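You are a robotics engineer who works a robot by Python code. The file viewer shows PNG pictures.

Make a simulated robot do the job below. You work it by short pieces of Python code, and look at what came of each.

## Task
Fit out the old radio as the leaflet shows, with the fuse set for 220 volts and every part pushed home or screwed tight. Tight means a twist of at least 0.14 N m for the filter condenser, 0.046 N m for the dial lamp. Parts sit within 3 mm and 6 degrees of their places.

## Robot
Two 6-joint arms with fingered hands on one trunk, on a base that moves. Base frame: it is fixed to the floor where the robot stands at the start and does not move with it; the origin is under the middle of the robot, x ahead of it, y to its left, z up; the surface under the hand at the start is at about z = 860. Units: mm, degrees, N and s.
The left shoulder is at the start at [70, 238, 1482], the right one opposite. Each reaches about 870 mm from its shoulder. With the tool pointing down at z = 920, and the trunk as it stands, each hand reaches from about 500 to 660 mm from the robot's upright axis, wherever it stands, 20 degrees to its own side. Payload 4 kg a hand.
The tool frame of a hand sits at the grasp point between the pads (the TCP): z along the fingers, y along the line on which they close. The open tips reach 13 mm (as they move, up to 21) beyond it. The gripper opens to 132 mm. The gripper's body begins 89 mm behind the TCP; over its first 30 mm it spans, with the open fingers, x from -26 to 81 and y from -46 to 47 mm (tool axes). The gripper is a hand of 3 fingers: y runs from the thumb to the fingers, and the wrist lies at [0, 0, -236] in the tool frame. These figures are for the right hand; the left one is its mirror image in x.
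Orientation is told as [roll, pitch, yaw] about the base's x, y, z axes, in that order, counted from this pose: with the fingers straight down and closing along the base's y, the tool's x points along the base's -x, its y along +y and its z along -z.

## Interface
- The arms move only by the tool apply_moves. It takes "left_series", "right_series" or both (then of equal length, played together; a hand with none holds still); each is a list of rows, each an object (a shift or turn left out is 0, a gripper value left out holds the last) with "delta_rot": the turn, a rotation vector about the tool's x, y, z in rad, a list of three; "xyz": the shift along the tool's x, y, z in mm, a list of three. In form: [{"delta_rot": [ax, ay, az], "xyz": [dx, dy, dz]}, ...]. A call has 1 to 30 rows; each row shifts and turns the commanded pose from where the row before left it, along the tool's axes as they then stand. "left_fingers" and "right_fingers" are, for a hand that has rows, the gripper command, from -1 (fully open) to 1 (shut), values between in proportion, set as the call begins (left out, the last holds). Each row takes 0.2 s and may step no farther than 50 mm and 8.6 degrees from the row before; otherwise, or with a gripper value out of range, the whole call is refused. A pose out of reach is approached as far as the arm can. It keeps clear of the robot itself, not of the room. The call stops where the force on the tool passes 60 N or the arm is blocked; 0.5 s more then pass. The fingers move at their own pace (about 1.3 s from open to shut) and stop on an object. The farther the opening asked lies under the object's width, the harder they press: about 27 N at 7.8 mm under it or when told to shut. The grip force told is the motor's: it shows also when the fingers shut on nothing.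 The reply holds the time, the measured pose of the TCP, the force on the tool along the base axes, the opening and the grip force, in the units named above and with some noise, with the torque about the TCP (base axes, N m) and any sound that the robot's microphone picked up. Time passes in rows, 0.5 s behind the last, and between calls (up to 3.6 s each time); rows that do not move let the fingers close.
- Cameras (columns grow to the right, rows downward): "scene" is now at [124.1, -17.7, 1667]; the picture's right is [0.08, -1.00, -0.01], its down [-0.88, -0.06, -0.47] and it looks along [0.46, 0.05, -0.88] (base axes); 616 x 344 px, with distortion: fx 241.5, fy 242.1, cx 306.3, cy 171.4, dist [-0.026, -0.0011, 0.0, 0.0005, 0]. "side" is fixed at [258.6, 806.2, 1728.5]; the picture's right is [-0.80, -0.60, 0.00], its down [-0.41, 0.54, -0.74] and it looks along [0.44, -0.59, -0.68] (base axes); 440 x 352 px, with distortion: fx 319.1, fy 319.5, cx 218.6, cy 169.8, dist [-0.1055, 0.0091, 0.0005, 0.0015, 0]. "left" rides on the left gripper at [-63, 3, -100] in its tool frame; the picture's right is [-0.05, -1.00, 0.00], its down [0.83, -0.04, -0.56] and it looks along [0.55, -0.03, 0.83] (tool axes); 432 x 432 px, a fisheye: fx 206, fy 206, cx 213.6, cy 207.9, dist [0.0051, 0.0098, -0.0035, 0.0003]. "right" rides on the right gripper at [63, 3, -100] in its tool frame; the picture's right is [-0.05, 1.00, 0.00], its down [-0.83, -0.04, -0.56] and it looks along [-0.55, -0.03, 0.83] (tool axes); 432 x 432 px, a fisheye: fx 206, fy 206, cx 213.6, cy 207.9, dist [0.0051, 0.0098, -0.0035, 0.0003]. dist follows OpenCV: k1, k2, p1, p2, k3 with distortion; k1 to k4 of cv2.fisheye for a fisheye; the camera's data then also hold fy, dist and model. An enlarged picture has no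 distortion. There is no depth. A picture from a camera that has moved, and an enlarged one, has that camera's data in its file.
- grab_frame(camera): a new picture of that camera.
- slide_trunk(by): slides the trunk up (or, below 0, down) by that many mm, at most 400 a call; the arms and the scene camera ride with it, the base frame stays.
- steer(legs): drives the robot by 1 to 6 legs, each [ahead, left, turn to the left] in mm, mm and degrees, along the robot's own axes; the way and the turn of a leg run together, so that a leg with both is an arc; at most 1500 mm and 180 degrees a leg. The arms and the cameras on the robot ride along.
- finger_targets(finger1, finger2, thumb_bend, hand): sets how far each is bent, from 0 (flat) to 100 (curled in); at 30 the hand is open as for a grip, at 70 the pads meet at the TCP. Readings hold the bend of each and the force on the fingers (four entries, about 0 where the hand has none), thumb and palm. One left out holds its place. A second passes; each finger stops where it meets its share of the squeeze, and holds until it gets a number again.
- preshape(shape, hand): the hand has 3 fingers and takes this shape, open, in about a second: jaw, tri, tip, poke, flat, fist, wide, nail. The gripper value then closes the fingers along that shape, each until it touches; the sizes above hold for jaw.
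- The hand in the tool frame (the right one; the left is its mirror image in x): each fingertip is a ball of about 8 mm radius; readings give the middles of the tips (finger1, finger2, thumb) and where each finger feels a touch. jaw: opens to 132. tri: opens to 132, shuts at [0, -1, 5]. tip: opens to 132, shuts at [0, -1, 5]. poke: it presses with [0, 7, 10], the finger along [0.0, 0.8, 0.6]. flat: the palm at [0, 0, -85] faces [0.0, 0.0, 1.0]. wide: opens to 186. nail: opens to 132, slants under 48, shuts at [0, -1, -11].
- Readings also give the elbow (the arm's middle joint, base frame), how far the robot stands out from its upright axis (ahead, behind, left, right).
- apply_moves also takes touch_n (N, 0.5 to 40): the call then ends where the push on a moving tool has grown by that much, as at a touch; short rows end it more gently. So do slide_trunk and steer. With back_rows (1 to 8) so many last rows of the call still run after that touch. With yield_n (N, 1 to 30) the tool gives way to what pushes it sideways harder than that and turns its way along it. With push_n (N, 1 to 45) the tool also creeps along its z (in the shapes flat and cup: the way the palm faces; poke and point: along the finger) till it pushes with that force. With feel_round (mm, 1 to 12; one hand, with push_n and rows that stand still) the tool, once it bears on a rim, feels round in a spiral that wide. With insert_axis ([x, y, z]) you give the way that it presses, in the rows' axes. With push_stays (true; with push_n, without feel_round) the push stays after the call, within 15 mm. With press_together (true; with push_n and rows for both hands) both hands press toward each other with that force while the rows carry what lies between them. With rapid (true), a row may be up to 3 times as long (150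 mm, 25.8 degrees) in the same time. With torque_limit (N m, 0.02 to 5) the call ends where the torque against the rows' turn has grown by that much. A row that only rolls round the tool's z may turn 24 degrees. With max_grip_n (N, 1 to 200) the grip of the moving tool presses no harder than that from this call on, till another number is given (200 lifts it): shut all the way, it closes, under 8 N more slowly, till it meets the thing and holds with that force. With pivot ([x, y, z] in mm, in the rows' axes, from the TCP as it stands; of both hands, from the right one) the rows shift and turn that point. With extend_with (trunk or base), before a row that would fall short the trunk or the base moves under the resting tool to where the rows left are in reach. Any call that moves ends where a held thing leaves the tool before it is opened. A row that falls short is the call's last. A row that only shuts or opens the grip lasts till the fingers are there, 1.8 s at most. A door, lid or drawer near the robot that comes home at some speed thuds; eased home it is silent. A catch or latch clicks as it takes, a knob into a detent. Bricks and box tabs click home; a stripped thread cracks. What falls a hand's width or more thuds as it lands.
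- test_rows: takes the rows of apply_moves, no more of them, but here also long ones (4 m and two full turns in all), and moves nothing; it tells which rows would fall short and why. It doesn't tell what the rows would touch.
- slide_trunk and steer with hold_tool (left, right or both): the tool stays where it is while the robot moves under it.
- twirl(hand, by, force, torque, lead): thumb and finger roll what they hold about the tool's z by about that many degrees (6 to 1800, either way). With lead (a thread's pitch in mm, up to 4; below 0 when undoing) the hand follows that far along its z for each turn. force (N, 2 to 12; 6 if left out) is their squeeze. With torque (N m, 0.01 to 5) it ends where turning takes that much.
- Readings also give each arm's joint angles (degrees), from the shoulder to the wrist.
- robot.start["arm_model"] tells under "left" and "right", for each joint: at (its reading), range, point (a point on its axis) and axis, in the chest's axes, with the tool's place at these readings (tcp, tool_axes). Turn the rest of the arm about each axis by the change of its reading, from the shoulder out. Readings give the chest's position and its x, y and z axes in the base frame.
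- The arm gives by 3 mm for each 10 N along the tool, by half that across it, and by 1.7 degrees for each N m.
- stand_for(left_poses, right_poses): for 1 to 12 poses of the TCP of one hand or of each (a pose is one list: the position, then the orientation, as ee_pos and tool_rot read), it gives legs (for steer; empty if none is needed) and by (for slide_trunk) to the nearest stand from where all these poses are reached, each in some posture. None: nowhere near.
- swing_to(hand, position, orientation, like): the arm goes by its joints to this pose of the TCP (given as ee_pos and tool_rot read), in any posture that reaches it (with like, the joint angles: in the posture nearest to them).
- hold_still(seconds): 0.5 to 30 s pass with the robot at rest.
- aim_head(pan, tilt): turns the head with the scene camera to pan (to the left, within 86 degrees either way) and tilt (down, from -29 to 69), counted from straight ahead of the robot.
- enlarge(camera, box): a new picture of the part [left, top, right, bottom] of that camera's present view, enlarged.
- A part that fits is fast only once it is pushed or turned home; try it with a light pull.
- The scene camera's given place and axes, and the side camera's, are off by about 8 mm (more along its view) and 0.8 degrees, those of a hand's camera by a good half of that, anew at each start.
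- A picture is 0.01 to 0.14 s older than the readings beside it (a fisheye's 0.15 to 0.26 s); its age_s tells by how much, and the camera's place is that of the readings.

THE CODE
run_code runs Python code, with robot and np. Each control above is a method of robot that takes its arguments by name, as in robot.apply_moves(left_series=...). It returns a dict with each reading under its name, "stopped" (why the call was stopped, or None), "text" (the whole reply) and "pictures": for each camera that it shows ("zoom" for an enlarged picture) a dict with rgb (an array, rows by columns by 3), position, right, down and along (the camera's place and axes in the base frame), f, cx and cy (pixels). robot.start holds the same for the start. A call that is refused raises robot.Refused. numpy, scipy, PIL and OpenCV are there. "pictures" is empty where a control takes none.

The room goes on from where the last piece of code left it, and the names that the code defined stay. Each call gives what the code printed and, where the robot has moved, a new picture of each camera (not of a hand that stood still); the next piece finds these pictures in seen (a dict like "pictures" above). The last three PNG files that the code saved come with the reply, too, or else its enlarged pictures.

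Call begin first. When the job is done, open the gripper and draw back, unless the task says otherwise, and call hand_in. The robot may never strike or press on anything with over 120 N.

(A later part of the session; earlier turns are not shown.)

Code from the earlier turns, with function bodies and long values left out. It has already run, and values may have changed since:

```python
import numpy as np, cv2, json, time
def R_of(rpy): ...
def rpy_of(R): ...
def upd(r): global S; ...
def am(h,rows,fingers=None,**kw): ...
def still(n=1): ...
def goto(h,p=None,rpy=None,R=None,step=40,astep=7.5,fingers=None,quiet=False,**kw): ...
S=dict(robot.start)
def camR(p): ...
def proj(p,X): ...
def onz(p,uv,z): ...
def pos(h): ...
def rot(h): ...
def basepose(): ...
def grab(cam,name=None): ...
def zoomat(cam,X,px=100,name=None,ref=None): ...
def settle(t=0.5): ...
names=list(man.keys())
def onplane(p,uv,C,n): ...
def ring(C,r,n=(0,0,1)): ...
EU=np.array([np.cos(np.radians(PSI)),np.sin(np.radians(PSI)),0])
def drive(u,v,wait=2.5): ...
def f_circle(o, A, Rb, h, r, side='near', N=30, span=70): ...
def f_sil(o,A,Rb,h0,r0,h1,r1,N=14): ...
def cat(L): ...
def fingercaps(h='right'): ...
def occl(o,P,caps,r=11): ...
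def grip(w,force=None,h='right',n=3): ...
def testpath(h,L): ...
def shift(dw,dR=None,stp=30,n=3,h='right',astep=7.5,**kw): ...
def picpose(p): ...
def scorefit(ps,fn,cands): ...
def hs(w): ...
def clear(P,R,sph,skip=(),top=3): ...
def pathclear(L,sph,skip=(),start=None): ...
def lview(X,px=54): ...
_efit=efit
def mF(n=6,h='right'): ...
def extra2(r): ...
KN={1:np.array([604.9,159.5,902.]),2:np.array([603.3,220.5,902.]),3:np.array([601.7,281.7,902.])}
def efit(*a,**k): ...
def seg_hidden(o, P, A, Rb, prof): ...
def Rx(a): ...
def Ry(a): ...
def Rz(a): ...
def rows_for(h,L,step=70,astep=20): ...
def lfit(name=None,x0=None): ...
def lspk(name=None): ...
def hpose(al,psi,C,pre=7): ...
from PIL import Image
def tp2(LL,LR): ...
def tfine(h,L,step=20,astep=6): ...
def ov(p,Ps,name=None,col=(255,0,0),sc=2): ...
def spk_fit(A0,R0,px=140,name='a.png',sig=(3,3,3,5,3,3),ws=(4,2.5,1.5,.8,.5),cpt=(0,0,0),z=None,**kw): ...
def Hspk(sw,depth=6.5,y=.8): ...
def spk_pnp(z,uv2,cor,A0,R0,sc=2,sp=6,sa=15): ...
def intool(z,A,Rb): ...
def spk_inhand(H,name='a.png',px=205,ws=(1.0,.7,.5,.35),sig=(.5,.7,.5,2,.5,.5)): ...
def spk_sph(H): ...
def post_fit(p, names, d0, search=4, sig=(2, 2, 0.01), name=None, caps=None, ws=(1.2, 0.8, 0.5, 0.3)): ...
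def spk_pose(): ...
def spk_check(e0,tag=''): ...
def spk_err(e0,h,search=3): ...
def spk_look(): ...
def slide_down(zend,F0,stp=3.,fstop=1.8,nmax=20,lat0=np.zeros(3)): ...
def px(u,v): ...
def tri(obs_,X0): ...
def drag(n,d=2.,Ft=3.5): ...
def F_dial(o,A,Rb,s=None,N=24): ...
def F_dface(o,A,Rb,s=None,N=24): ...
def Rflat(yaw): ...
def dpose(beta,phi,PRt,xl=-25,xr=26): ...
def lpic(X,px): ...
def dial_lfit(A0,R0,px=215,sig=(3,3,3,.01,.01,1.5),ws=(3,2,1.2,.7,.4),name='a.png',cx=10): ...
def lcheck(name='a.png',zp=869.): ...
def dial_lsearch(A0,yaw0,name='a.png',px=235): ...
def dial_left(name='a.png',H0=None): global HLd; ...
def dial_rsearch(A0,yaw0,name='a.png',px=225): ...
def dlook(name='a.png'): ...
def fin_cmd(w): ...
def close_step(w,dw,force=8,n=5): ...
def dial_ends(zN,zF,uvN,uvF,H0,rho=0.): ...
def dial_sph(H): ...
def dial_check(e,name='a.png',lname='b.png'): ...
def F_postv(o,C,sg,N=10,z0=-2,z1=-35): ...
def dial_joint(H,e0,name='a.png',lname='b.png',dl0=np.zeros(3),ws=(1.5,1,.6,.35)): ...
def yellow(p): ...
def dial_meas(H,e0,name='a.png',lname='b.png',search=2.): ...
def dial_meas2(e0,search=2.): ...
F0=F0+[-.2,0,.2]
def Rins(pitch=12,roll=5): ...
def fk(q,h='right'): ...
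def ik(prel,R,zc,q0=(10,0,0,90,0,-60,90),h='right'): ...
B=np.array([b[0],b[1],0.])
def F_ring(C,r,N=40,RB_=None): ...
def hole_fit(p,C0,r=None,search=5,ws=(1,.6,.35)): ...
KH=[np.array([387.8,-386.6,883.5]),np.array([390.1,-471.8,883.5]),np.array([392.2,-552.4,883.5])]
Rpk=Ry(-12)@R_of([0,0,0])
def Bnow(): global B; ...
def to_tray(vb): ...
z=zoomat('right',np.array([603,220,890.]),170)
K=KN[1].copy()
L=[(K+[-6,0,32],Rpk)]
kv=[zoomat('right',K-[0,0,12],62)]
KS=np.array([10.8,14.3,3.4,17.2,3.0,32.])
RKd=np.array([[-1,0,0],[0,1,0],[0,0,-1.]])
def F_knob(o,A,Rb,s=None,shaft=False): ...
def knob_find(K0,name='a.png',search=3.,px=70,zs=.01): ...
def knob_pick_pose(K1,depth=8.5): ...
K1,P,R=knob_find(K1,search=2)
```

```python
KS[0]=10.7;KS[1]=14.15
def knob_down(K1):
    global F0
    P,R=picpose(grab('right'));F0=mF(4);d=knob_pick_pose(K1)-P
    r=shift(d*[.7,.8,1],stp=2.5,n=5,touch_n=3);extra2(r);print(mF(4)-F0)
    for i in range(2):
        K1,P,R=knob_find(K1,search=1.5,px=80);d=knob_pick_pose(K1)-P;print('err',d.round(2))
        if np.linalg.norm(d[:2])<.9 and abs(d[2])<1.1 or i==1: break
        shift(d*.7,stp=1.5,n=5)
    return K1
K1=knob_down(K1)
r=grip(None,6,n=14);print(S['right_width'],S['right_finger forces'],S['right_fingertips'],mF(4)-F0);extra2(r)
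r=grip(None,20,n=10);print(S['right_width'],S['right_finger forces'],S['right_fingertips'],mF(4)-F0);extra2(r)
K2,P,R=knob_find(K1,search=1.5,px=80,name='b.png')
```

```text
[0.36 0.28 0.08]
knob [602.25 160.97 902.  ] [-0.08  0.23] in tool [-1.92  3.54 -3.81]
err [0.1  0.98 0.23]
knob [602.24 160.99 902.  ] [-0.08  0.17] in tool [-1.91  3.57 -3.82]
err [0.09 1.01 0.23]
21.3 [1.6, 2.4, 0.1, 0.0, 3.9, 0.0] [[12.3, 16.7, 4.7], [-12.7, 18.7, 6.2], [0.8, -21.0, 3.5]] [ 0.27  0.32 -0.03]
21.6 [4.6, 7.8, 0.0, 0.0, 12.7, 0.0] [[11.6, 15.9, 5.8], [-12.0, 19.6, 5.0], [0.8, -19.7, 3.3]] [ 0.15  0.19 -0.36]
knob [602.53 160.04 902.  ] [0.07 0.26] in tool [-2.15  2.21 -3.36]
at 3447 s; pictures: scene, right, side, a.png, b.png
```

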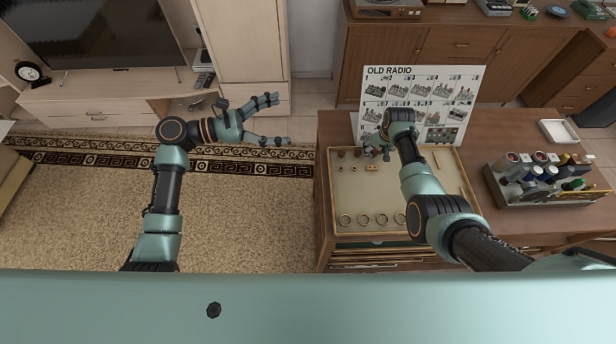

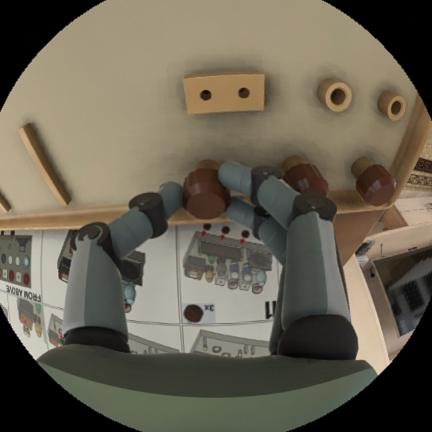

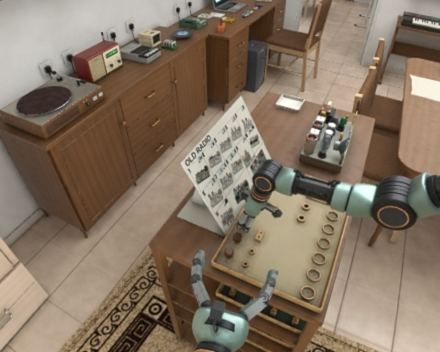

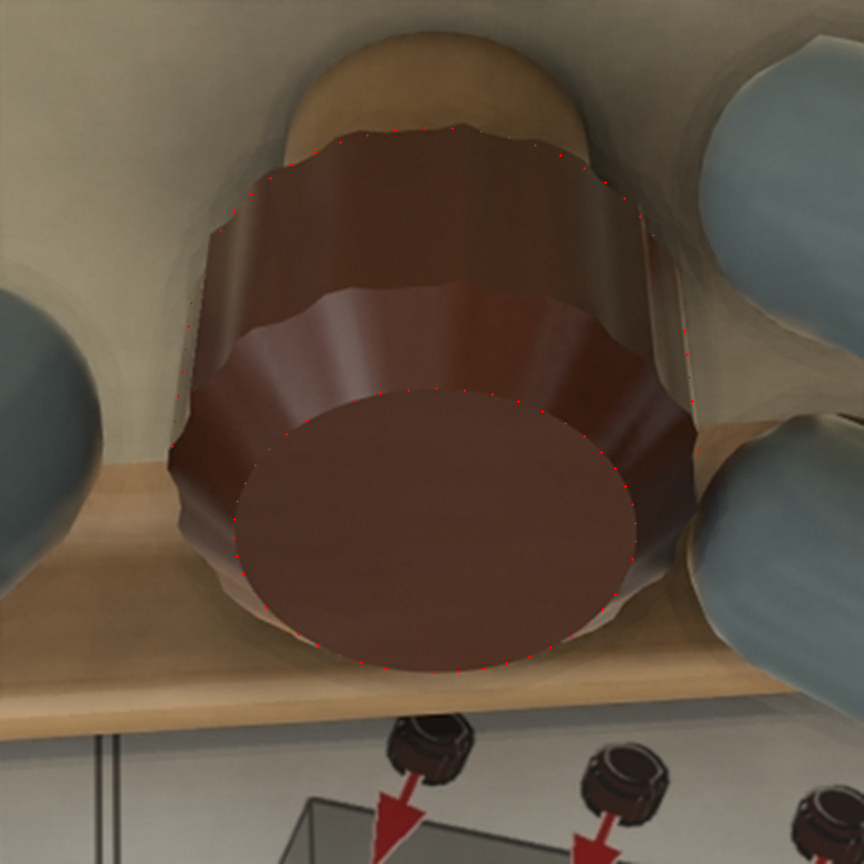

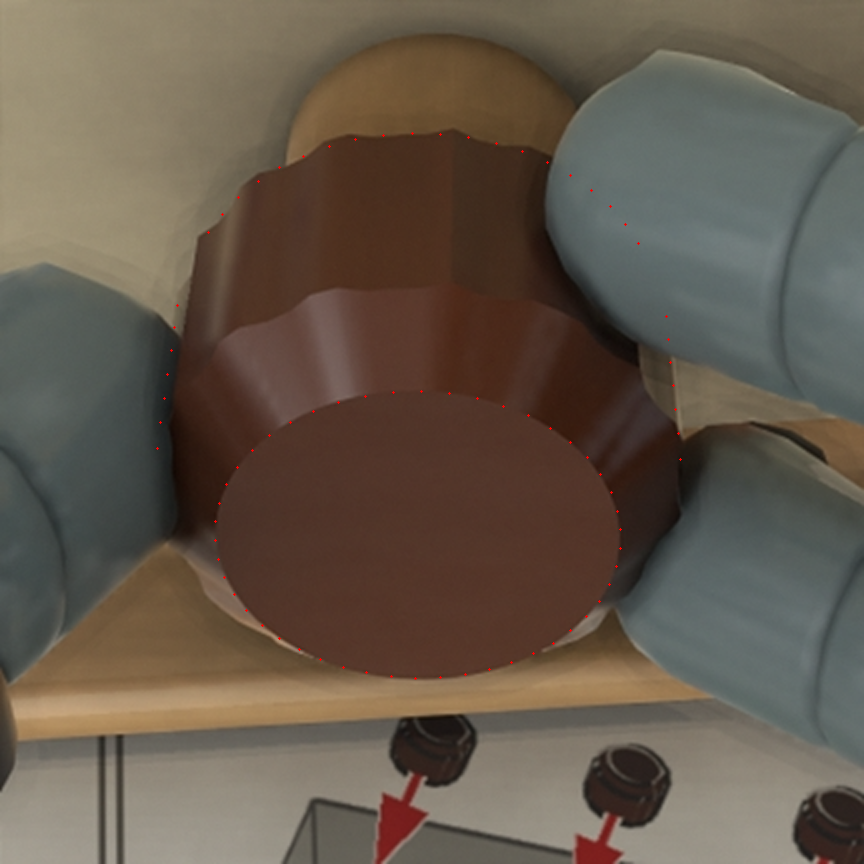

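```python
def mtips(n=5):
    L=[]
    for i in range(n): am('right',still(1));L.append(S['right_fingertips'])
    return np.mean(L,0)
ft=mtips();print(ft.round(1),S['right_gripper_force'])
z=zoomat('right',K2-[0,0,8],80);P,R=picpose(z);o=R.T@(z['position']-P);a=R.T@(K2-P);ax=R.T@[0,0,-1.];ray=(a-o)/np.linalg.norm(a-o)
for lam in(-2,0,2,4,6):
    c=a+lam*ray;d=ft-c;h=d@ax;print(lam,c.round(1),'radial',np.linalg.norm(d-h[:,None]*ax,axis=1).round(1),'depth',h.round(1))
Bnow();RLk=Rz(-12)@Rx(-80)@R_of([0,0,-90]);L=[(np.array([530,470,1010.]),RLk),(np.array([540,440,950.]),RLk)];t_=testpath('left',L);print(t_,pos('left'))
```

```text
[[ 11.6  15.9   5.8]
 [-12.   19.6   5. ]
 [  0.8 -19.7   3.3]] 14.1
-2 [-1.1  2.3 -5. ] radial [16.9 21.5 22. ] depth [13.2  7.5  8.6]
0 [-2.1  2.2 -3.4] radial [17.9 20.8 21.9] depth [11.8  6.1  7.2]
2 [-3.2  2.1 -1.7] radial [18.9 20.2 22. ] depth [10.4  4.7  5.7]
4 [-4.3  1.9 -0. ] radial [20.  19.6 22.1] depth [9.  3.3 4.3]
6 [-5.4  1.8  1.7] radial [21.1 19.2 22.3] depth [7.6 1.8 2.9]
left hand would fall short: row 3, 4 (row 3: the arm is stretched; short by 24.0 mm and 3.0 degrees; the last pose is in reach with the trunk moved by -250.0 mm; with extend_with the robot looks for a place from which the rows are in reach) [ 493.21  482.46 1194.2 ]
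at 3448 s; pictures: scene, side, 6520_zoom.png
```

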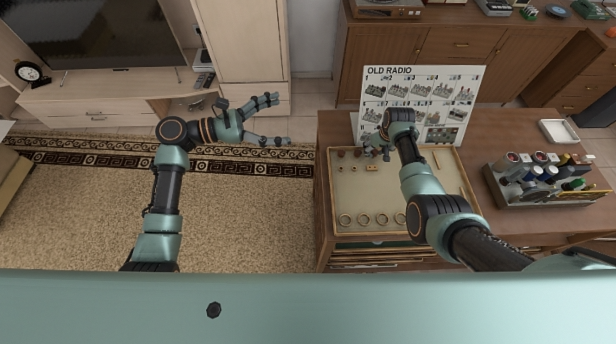

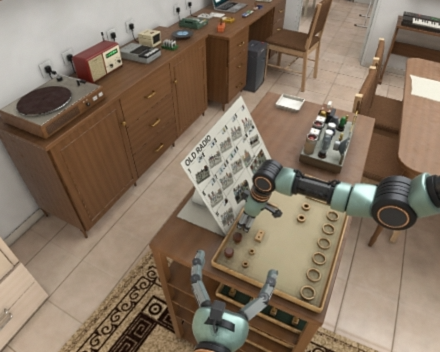

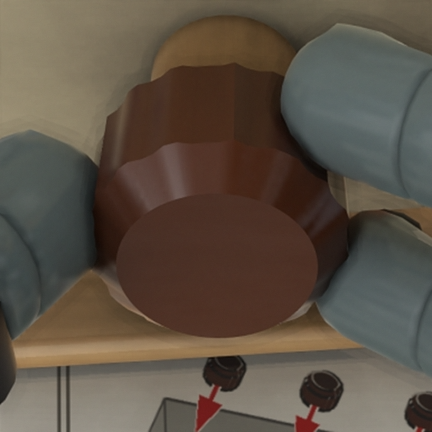

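```python
PLobs=pos('left')-B;RLobs=rot('left')
L=[(np.array([520,480,1030.]),RLk)];t_=testpath('left',L);print(t_)
if 'every' in t_: goto('left',L[0][0],R=RLk)
l0=lview(K2-[0,0,8],22)
grip(34,None,n=6);shift(np.array([2.,0,-2.6]),stp=1.5,n=5);F0=mF(4)
r=grip(None,6,n=14);print(S['right_width'],S['right_finger forces'],S['right_fingertips'],mF(4)-F0);extra2(r)
r=grip(None,20,n=10);print(S['right_width'],S['right_finger forces'],S['right_fingertips'],mF(4)-F0);extra2(r)
l1=lview(K2-[0,0,8],22);Image.fromarray(np.hstack([ov(l0,[]),ov(l1,[])])).save('a.png')
K3,P,R=knob_find(K2+[1.8,0,-2],search=2,px=80,name='b.png')
```

```text
left hand would fall short: row 3 (row 3: the arm is stretched; short by 5.0 mm and 1.0 degrees; the last pose is in reach with the trunk moved by -100.0 mm; with extend_with the robot looks for a place from which the rows are in reach)
21.5 [3.2, 3.3, 0.0, 0.0, 6.5, 0.0] [[12.2, 20.3, 5.1], [-11.7, 20.6, 4.8], [0.1, -19.5, 4.3]] [ 0.1  -0.07  0.06]
21.4 [9.8, 9.7, 0.1, 0.1, 18.8, 0.1] [[12.5, 19.4, 4.4], [-11.8, 18.7, 4.8], [0.1, -19.5, 4.3]] [-0.13  0.18  0.16]
Traceback (most recent call last):
  File "code334", line 9, in <module>
    K3,P,R=knob_find(K2+[1.8,0,-2],search=2,px=80,name='b.png')
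           ~~~~~~~~~^^^^^^^^^^^^^^^^^^^^^^^^^^^^^^^^^^^^^^^^^^^
  File "code331", line 15, in knob_find
    x=efit([z],lambda x,o:F_knob(o,K0+x[:3],RKd,KS+[x[3],0,0,x[4],0,0]),[0]*5,[1,1,zs,.2,.6],ws=(.9,.6,.4),caps=caps,thr=1.0,verbose=False)
  File "code214", line 7, in efit
    return _efit2(*a,**k)
  File "code111", line 6, in efit
    x=_efit(*a,**k)
TypeError: 'numpy.ndarray' object is not callable
at 3460 s; pictures: scene, side, a.png
```

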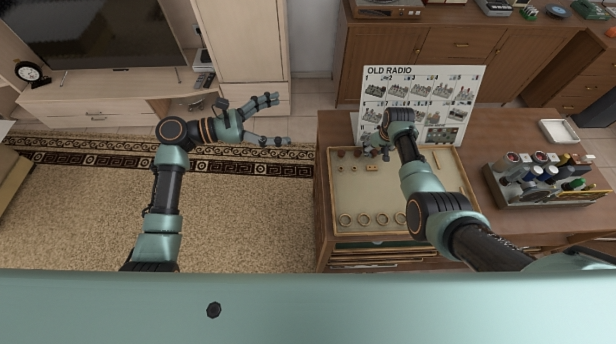

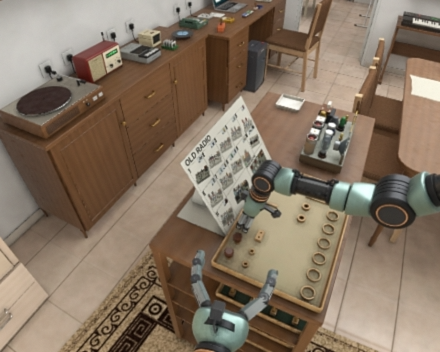

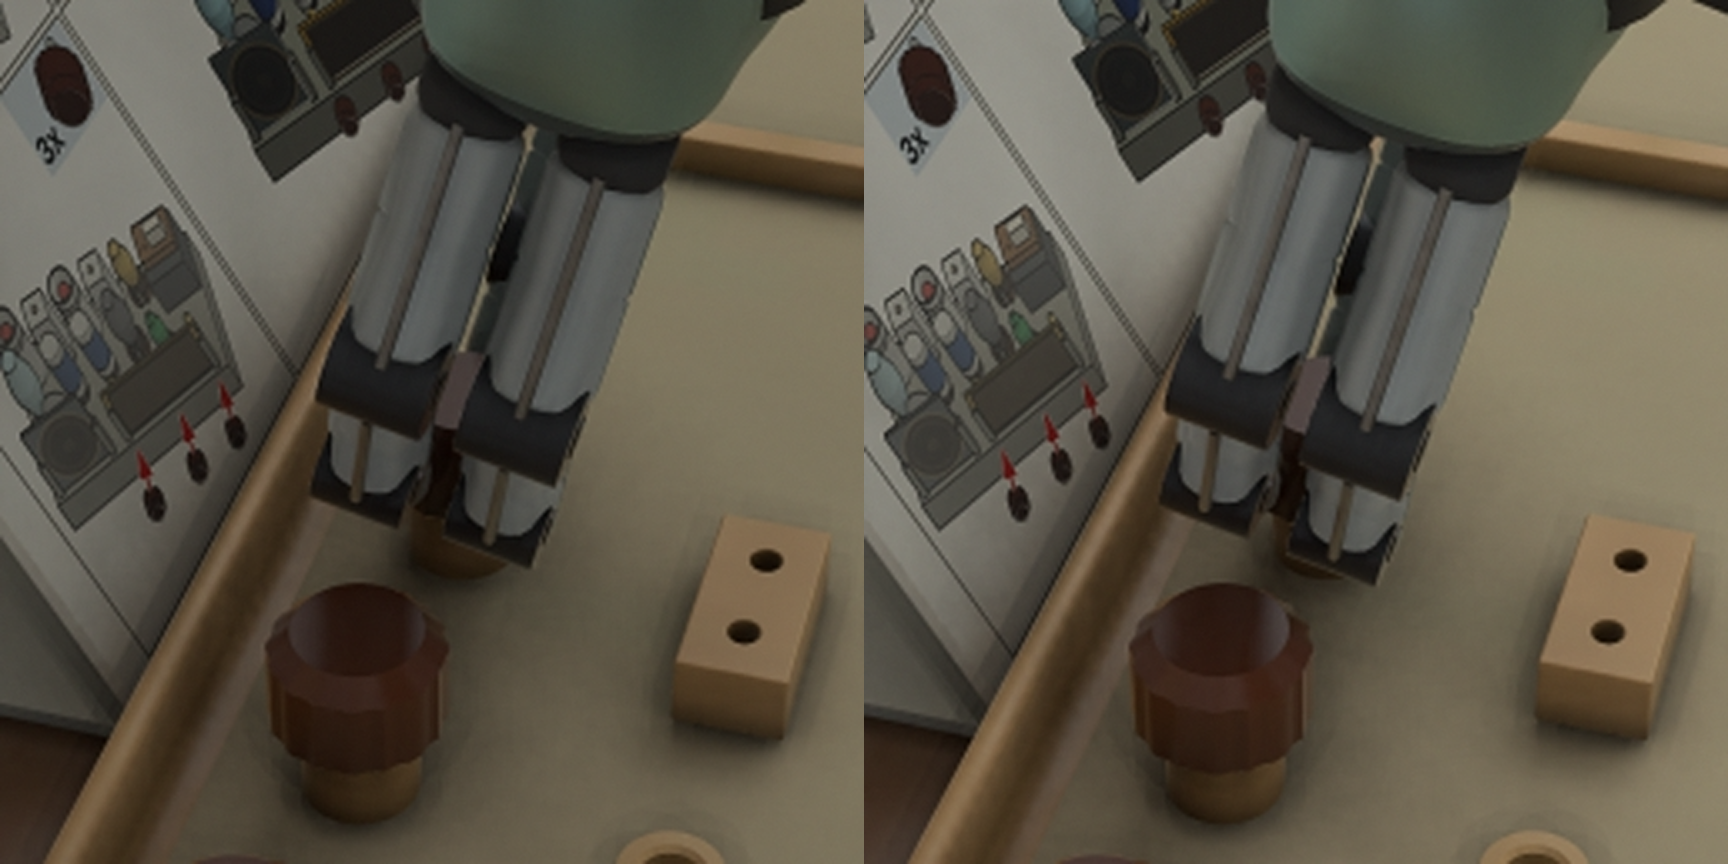

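```python
import dis,types
print(type(_efit))
for n,f in list(globals().items()):
    if isinstance(f,types.FunctionType):
        def names(c):
            s=set(c.co_names)
            for k in c.co_consts:
                if isinstance(k,types.CodeType): s|=names(k)
            return s
        if 'ray' in names(f.__code__): print(n,end=' ')
print()
dis.dis(onplane);dis.dis(onz)
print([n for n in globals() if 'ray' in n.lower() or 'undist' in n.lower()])
dis.dis(proj)
```

```text
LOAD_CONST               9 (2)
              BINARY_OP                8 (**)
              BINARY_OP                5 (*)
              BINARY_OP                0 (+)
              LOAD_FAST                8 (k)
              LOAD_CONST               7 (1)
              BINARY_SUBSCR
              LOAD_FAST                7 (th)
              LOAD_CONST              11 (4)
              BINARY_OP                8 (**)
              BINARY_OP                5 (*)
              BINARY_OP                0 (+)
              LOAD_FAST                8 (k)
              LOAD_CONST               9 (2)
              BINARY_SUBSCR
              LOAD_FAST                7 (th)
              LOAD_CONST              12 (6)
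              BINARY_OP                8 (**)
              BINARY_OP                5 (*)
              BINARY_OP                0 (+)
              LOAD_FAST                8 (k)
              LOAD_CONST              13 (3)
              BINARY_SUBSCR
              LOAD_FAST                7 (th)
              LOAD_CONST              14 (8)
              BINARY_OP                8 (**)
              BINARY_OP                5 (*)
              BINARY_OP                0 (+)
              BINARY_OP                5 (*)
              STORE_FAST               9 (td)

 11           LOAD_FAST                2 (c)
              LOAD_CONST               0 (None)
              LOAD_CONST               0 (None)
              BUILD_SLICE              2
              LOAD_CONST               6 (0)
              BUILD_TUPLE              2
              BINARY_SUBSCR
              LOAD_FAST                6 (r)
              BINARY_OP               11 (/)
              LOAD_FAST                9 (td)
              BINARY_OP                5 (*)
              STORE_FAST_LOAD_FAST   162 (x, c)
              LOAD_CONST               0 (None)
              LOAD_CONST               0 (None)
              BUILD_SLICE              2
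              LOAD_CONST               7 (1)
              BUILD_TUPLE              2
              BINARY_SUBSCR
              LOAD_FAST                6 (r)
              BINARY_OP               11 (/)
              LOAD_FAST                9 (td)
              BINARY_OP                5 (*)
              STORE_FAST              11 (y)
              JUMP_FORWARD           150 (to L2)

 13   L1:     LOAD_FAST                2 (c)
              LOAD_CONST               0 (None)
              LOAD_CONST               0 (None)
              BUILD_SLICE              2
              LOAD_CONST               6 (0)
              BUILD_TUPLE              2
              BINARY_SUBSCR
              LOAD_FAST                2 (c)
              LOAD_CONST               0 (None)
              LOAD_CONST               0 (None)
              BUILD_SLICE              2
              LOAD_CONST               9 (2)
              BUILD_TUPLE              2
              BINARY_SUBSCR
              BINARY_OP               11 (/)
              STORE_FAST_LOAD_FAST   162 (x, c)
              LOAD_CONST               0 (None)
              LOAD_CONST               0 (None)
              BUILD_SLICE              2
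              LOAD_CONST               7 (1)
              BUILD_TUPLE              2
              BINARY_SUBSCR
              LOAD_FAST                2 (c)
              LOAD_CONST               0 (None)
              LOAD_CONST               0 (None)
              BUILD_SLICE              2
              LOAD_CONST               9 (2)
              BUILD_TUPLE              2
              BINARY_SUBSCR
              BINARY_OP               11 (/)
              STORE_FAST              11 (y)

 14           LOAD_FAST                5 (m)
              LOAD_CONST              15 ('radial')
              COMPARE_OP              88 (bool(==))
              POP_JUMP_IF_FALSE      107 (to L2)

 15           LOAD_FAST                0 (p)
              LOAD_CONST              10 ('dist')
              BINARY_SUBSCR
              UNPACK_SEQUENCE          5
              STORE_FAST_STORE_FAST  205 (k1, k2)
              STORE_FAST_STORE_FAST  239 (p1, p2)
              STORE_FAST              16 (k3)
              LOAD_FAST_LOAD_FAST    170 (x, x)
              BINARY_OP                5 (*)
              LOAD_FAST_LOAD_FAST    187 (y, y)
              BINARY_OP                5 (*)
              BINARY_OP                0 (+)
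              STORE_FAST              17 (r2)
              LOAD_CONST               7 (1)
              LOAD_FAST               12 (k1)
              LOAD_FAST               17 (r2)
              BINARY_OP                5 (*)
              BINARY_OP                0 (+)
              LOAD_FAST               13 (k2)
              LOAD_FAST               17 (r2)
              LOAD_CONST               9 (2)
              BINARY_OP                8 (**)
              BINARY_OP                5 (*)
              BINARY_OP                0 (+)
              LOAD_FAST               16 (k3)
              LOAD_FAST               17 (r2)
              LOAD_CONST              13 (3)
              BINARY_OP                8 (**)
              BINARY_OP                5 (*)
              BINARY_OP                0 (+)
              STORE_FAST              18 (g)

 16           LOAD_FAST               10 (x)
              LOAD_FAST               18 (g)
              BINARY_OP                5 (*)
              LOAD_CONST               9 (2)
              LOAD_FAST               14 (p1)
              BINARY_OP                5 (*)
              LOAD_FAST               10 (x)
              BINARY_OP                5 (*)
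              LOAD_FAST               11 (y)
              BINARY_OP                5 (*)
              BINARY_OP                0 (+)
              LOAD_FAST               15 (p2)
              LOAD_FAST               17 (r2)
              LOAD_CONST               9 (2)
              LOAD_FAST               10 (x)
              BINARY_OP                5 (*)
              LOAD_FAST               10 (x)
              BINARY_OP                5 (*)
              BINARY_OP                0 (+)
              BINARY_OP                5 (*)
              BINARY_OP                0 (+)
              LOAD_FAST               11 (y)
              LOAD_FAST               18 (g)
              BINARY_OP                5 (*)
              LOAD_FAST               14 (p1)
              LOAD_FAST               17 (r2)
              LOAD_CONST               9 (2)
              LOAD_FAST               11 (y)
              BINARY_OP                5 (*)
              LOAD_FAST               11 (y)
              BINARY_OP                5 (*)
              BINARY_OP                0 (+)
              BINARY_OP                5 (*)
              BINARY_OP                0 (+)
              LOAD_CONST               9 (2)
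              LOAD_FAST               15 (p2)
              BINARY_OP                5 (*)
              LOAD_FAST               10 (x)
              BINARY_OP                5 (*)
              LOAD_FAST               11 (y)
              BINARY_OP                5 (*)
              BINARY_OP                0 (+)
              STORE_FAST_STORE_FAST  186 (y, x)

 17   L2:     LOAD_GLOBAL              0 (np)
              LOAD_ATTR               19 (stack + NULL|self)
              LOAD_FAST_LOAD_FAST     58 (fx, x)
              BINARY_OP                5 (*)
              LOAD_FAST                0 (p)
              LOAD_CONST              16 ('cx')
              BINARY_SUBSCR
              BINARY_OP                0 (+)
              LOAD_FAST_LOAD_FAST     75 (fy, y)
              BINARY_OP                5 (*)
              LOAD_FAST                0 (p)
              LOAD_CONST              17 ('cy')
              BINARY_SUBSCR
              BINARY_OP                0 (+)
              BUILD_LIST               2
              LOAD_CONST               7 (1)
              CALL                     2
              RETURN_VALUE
at 3460 s; pictures: none, as the robot has not moved
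```

```python
import dis, inspect
g=globals()
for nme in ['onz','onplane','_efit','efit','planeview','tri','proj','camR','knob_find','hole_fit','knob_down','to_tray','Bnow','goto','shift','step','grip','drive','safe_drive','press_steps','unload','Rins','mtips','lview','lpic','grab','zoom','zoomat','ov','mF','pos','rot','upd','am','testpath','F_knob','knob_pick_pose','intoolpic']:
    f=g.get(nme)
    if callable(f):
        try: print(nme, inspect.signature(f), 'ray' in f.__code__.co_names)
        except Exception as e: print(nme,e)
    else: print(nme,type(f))
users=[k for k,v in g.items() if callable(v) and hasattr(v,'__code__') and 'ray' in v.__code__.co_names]
print(users)
def showuse(f,name='ray',n=12):
    ins=list(dis.get_instructions(f))
    for i,x in enumerate(ins):
        if x.argval==name:
            print(f.__name__,' | '.join(f"{y.opname}:{y.argrepr}" for y in ins[i:i+n]))
for k in users: showuse(g[k])
```

```text
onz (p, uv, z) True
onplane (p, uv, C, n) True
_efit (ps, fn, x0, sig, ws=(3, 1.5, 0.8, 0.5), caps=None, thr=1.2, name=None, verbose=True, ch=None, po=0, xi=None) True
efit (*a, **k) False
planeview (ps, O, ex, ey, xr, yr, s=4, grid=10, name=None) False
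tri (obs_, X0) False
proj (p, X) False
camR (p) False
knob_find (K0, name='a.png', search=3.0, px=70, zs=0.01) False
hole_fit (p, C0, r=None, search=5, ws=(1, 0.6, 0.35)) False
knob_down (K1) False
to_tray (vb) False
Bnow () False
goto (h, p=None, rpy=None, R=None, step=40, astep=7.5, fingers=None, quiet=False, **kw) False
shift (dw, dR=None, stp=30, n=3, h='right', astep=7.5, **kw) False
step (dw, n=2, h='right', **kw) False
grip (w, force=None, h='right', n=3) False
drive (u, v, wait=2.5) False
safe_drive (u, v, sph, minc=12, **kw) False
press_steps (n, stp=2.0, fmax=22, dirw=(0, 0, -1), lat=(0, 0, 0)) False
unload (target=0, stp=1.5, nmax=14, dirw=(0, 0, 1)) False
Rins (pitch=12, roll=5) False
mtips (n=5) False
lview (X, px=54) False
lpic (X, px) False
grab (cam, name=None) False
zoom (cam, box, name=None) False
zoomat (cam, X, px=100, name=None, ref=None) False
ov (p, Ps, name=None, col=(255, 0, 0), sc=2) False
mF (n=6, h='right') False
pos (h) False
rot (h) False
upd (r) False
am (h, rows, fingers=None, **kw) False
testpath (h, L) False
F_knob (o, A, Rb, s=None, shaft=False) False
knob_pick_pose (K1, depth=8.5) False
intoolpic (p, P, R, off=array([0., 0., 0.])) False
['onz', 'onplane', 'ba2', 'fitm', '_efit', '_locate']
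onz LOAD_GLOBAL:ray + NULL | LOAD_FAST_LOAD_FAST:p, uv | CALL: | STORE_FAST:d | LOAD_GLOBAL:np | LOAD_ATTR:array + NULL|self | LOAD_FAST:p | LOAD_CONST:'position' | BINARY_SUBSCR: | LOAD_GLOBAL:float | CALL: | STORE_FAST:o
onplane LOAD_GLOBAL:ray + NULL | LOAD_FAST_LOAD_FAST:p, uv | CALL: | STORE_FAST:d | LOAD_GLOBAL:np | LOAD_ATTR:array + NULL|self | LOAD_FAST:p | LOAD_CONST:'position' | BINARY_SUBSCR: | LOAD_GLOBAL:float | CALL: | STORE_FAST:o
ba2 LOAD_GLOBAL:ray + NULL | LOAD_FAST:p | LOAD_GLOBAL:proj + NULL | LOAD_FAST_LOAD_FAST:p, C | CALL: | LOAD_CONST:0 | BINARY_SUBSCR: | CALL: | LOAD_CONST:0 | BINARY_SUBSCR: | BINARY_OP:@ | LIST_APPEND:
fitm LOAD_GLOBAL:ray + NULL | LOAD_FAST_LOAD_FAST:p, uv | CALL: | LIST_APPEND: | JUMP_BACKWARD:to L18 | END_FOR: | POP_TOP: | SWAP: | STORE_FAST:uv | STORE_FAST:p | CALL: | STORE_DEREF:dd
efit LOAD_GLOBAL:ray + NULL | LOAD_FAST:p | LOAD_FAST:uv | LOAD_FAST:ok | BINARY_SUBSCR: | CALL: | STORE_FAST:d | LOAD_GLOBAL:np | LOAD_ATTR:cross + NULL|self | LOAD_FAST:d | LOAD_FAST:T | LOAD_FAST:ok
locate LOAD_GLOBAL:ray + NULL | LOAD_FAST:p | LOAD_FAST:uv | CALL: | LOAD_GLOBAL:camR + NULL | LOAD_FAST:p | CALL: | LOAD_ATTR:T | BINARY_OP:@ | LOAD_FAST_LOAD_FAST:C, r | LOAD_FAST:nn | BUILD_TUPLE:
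at 3460 s; pictures: none, as the robot has not moved
```

```python
def disp(f,maxn=260):
    out=[]
    for y in list(dis.get_instructions(f))[:maxn]:
        a=y.argrepr
        if y.opname.startswith('LOAD') or y.opname.startswith('STORE'): out.append(('=' if y.opname.startswith('STORE') else '')+a.replace(' + NULL|self','').replace(' + NULL',''))
        else: out.append('<'+y.opname.replace('BINARY_','').lower()[:8]+(':'+a if a else '')+'>')
    print(f.__name__,':',' '.join(out))
disp(onz);disp(onplane);disp(proj,330)
print({k:(v if k!='rgb' else v.shape) for k,v in seen['right'].items()} if 'right' in seen else seen.keys())
```

```text
onz : <resume> ray p, uv <call> =d np array p 'position' <subscr> float <call> =o o, d z, o 2 <subscr> <op:-> d None None <build_sl> 2 <build_tu> <subscr> <op:/> None None <build_sl> None <build_tu> <subscr> <op:*> <op:+> =X np ndim uv <call> 1 <compare_:bool(==)> <pop_jump:to L1> X 0 <subscr> <return_v> X <return_v>
onplane : <resume> ray p, uv <call> =d np array p 'position' <subscr> float <call> =o np array n float <call> =n o, d np array C <call> o <op:-> n <op:@> d, n <op:@> <op:/> None None <build_sl> None <build_tu> <subscr> <op:*> <op:+> <return_v>
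proj : <resume> np atleast_2d np array X float <call> <call> =X, X np array p 'position' <subscr> <call> <op:-> camR p <call> T <op:@> =c p 'f' <subscr> =fx, p get 'fy' fx <call> =fy, p get 'model' <call> =m m 'fisheye' <compare_:bool(==)> <pop_jump:to L1> np hypot c None None <build_sl> 0 <build_tu> <subscr> c None None <build_sl> 1 <build_tu> <subscr> <call> 1e-12 <op:+> =r np arctan2 r, c None None <build_sl> 2 <build_tu> <subscr> <call> =th, p 'dist' <subscr> =k th 1 k 0 <subscr> th 2 <op:**> <op:*> <op:+> k 1 <subscr> th 4 <op:**> <op:*> <op:+> k 2 <subscr> th 6 <op:**> <op:*> <op:+> k 3 <subscr> th 8 <op:**> <op:*> <op:+> <op:*> =td c None None <build_sl> 0 <build_tu> <subscr> r <op:/> td <op:*> =x, c None None <build_sl> 1 <build_tu> <subscr> r <op:/> td <op:*> =y <jump_for:to L2> c None None <build_sl> 0 <build_tu> <subscr> c None None <build_sl> 2 <build_tu> <subscr> <op:/> =x, c None None <build_sl> 1 <build_tu> <subscr> c None None <build_sl> 2 <build_tu> <subscr> <op:/> =y m 'radial' <compare_:bool(==)> <pop_jump:to L2> p 'dist' <subscr> <unpack_s> =k1, k2 =p1, p2 =k3 x, x <op:*> y, y <op:*> <op:+> =r2 1 k1 r2 <op:*> <op:+> k2 r2 2 <op:**> <op:*> <op:+> k3 r2 3 <op:**> <op:*> <op:+> =g x g <op:*> 2 p1 <op:*> x <op:*> y <op:*> <op:+> p2 r2 2 x <op:*> x <op:*> <op:+> <op:*> <op:+> y g <op:*> p1 r2 2 y <op:*> y <op:*> <op:+> <op:*> <op:+> 2 p2 <op:*> x <op:*> y <op:*> <op:+> =y, x np stack fx, x <op:*> p 'cx' <subscr> <op:+> fy, y <op:*> p 'cy' <subscr> <op:+> <build_li> 1 <call> <return_v>
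{'position': array([492.3, 235.4, 978.3]), 'right': array([-0.09,  1.  ,  0.01]), 'down': array([0.7 , 0.06, 0.72]), 'along': array([ 0.71,  0.07, -0.7 ]), 'f': 206.0, 'cx': 213.6, 'cy': 207.9, 'fy': 206.0, 'dist': array([ 0.01,  0.01, -0.  ,  0.  ]), 'model': 'fisheye', 'age_s': 0.186, 'rgb': (432, 432, 3)}
at 3460 s; pictures: none, as the robot has not moved
```

```python
import cv2
def ray(p,uv):
    uv=np.atleast_2d(np.array(uv,float))
    fx=p['f'];fy=p.get('fy',fx);m=p.get('model')
    x=(uv[:,0]-p['cx'])/fx;y=(uv[:,1]-p['cy'])/fy
    if m=='fisheye':
        k=p['dist'];td=np.hypot(x,y)+1e-12;th=td.copy()
        for _ in range(15):
            f_=th*(1+k[0]*th**2+k[1]*th**4+k[2]*th**6+k[3]*th**8)-td
            d_=1+3*k[0]*th**2+5*k[1]*th**4+7*k[2]*th**6+9*k[3]*th**8
            th=th-f_/d_
        c=np.stack([np.sin(th)*x/td,np.sin(th)*y/td,np.cos(th)],1)
    else:
        if m=='radial':
            k1,k2,p1,p2,k3=p['dist'];x0,y0=x.copy(),y.copy()
            for _ in range(30):
                r2=x*x+y*y;g_=1+k1*r2+k2*r2**2+k3*r2**3
                dx=2*p1*x*y+p2*(r2+2*x*x);dy=p1*(r2+2*y*y)+2*p2*x*y
                x=(x0-dx)/g_;y=(y0-dy)/g_
        c=np.stack([x,y,np.ones_like(x)],1)
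    d=c@np.linalg.inv(camR(p)).T
    return d/np.linalg.norm(d,axis=1)[:,None]
for cam in seen:
    p=seen[cam]
    uv=np.array([[50,60],[200,200],[400,300.]])
    X=np.array(p['position'])+300*ray(p,uv)
    print(cam,np.abs(proj(p,X)-uv).max())
print(pos('right'),rpy_of(rot('right')),S['right'].keys() if 'right' in S else S.keys())
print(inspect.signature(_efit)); print(KS,KN,KH)
disp(knob_find);disp(F_knob,400);disp(to_tray);disp(Bnow);disp(knob_down,300);disp(knob_pick_pose)
```

```text
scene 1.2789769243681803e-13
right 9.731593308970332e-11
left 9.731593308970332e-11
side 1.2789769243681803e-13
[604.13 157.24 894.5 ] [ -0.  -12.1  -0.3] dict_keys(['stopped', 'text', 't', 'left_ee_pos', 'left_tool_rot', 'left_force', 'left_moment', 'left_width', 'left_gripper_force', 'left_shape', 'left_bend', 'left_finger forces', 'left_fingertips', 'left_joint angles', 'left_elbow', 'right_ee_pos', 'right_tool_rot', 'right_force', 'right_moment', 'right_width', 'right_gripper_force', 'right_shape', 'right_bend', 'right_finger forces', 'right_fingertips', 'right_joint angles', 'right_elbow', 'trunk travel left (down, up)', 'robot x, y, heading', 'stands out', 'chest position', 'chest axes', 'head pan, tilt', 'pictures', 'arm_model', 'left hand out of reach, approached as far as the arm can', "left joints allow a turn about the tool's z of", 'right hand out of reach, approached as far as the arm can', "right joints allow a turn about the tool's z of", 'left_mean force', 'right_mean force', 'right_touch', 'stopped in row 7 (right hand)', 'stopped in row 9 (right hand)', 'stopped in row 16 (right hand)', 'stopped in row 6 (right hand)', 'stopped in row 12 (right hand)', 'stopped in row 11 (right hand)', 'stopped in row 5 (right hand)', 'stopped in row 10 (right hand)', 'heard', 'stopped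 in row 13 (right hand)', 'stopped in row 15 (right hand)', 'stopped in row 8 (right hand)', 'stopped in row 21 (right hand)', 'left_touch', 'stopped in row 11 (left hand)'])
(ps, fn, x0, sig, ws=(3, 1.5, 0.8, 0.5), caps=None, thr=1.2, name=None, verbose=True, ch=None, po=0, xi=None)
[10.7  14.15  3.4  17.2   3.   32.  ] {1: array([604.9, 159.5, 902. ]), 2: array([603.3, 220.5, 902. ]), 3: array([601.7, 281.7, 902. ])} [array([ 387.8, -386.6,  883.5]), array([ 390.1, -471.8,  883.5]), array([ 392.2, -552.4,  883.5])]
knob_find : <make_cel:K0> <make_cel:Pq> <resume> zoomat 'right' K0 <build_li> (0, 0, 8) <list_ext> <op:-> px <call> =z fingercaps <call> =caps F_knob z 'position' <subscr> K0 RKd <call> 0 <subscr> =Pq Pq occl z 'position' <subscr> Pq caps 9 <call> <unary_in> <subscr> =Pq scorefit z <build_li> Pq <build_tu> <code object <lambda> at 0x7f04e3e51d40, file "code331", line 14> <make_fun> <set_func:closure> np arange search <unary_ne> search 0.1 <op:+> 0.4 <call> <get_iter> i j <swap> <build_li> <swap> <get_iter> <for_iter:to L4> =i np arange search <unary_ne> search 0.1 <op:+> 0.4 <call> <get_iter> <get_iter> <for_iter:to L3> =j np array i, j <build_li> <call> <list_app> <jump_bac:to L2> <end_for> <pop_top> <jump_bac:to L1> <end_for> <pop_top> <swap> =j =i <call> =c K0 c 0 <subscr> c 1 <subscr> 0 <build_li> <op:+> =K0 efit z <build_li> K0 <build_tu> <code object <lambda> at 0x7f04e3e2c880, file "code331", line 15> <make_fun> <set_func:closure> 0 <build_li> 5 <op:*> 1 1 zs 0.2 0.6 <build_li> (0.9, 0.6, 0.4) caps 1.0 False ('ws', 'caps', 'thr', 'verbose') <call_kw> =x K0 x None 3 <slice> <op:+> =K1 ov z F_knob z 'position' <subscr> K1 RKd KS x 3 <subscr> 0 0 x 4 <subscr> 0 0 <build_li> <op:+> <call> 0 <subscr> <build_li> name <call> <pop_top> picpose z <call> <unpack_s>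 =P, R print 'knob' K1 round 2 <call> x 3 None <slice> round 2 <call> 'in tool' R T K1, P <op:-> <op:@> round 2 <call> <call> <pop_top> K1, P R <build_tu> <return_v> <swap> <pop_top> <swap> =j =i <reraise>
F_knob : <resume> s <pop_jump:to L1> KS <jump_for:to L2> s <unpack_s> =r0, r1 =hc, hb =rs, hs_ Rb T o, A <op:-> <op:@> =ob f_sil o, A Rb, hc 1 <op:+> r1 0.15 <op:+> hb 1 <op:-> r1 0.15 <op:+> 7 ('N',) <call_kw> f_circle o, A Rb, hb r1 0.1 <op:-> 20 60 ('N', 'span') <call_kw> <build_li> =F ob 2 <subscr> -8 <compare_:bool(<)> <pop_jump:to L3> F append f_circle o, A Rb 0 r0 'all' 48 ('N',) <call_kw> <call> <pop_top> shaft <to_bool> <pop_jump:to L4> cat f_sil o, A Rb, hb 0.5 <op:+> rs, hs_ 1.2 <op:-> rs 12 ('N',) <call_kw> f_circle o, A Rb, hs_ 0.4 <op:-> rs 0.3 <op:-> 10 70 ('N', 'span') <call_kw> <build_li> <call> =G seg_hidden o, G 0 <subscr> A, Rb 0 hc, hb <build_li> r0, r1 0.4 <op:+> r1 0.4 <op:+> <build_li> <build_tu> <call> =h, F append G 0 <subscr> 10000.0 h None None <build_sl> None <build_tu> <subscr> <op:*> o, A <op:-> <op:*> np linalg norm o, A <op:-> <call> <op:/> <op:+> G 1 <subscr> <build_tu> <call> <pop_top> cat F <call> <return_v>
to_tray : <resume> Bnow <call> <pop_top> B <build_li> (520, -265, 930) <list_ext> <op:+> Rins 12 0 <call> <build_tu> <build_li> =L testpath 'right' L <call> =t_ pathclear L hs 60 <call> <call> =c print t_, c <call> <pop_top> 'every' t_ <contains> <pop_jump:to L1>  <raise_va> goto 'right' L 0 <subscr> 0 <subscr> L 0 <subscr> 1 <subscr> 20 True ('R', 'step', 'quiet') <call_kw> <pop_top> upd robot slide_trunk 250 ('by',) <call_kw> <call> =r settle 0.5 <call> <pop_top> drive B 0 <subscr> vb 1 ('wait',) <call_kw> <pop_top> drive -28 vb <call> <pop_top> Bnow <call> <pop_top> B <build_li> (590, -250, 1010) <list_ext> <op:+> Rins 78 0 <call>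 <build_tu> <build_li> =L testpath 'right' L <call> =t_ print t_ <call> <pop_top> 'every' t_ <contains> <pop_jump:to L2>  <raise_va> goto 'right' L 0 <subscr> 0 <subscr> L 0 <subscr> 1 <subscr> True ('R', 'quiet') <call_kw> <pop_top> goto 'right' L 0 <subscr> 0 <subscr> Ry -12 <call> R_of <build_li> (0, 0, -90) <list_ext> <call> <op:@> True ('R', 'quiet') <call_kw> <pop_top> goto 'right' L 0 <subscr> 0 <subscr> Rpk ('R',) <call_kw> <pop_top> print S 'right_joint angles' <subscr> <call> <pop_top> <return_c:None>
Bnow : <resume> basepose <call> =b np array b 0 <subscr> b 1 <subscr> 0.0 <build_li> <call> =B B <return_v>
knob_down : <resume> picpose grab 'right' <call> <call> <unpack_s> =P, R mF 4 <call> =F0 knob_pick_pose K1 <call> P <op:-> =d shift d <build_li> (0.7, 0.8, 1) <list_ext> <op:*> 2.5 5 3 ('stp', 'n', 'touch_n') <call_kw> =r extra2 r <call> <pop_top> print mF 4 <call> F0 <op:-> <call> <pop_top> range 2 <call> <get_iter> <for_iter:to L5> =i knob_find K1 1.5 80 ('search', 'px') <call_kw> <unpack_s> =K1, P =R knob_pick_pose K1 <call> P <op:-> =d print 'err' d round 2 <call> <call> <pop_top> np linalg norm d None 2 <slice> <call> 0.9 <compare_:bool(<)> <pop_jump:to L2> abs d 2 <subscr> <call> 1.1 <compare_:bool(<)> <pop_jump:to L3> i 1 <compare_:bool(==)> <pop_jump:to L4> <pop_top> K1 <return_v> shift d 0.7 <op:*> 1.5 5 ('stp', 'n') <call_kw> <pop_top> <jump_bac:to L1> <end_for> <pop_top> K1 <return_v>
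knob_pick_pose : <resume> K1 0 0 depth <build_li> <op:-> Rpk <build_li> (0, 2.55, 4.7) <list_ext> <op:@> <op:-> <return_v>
at 3460 s; pictures: none, as the robot has not moved
```

```python
F0=mF(4); print(F0,S['right_width'],S['right_gripper_force'])
r=shift([0,0,6],stp=1.5,n=3,touch_n=10); extra2(r); print(mF(3)-F0)
r=shift([0,0,24],stp=3,n=3,touch_n=10); extra2(r); print(mF(3)-F0)
r=shift([0,0,20],stp=6,n=3); print(pos('right'),S['right_width'],S['right_gripper_force'])
z=zoomat('right',pos('right')+rot('right')@np.array([0,2,12]),px=90,name='a.png')
```

```text
[ 0.11 -0.18 -0.3 ] 21.4 20.3
[-0.07  0.23  0.09]
[-0.08  0.16 -0.13]
[602.9  157.82 944.9 ] 21.4 20.8
at 3468 s; pictures: scene, right, side, a.png
```

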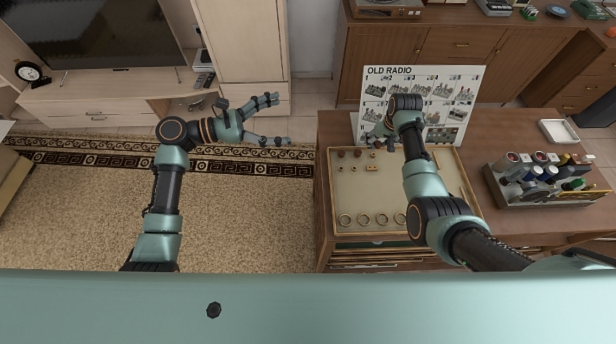

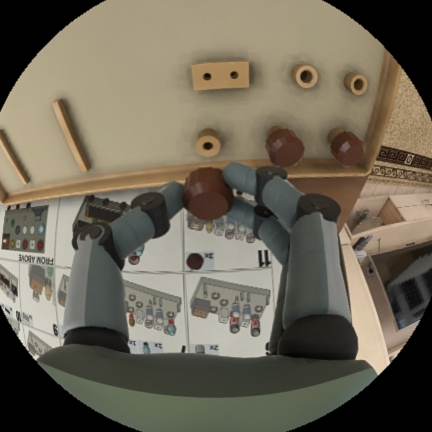

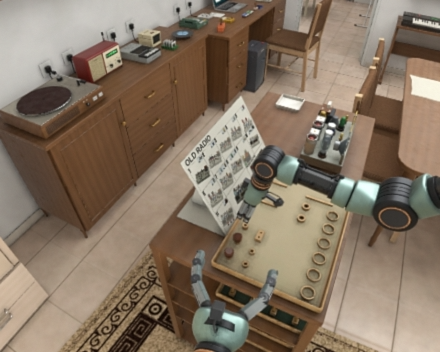

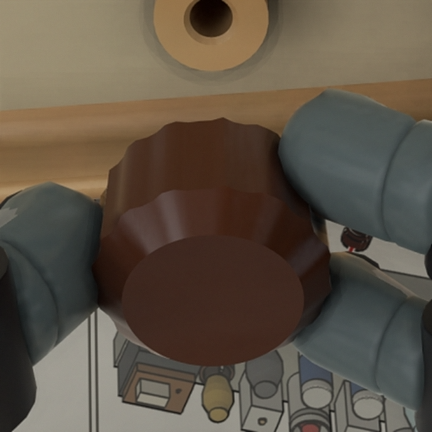

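```python
def from_tray():
    Bnow()
    goto('right',B+[590,-250,1010],R=Rpk,quiet=True)
    goto('right',B+[590,-250,1010],R=Ry(-12)@R_of([0,0,-90]),quiet=True)
    goto('right',B+[590,-250,1010],R=Rins(78,0),quiet=True)
    print(S['right_joint angles'])
    L=[(B+[560,-258,1095],Rins(45,-4)),(B+[520,-265,1180],Rins(12,-8))]
    t_=testpath('right',L); print(t_)
    if 'every' not in t_: raise Exception('no')
    for p_,R_ in L: goto('right',p_,R=R_,quiet=True)
    print(pos('right'),S['right_joint angles'],S['right_width'])
from_tray()
pl=lview(pos('right')+rot('right')@np.array([0,2,12]),px=54)
from PIL import Image
Image.fromarray(pl['rgb']).resize((864,864)).save('a.png')
```

```text
[25.5, 1.8, 0.0, 83.0, 1.9, -96.8, 88.4]
every row is in reach
[ 495.52  149.13 1180.4 ] [-20.1, 11.4, 0.0, 132.4, -3.5, -34.2, 95.8] 21.3
at 3477 s; pictures: scene, right, side, a.png
```

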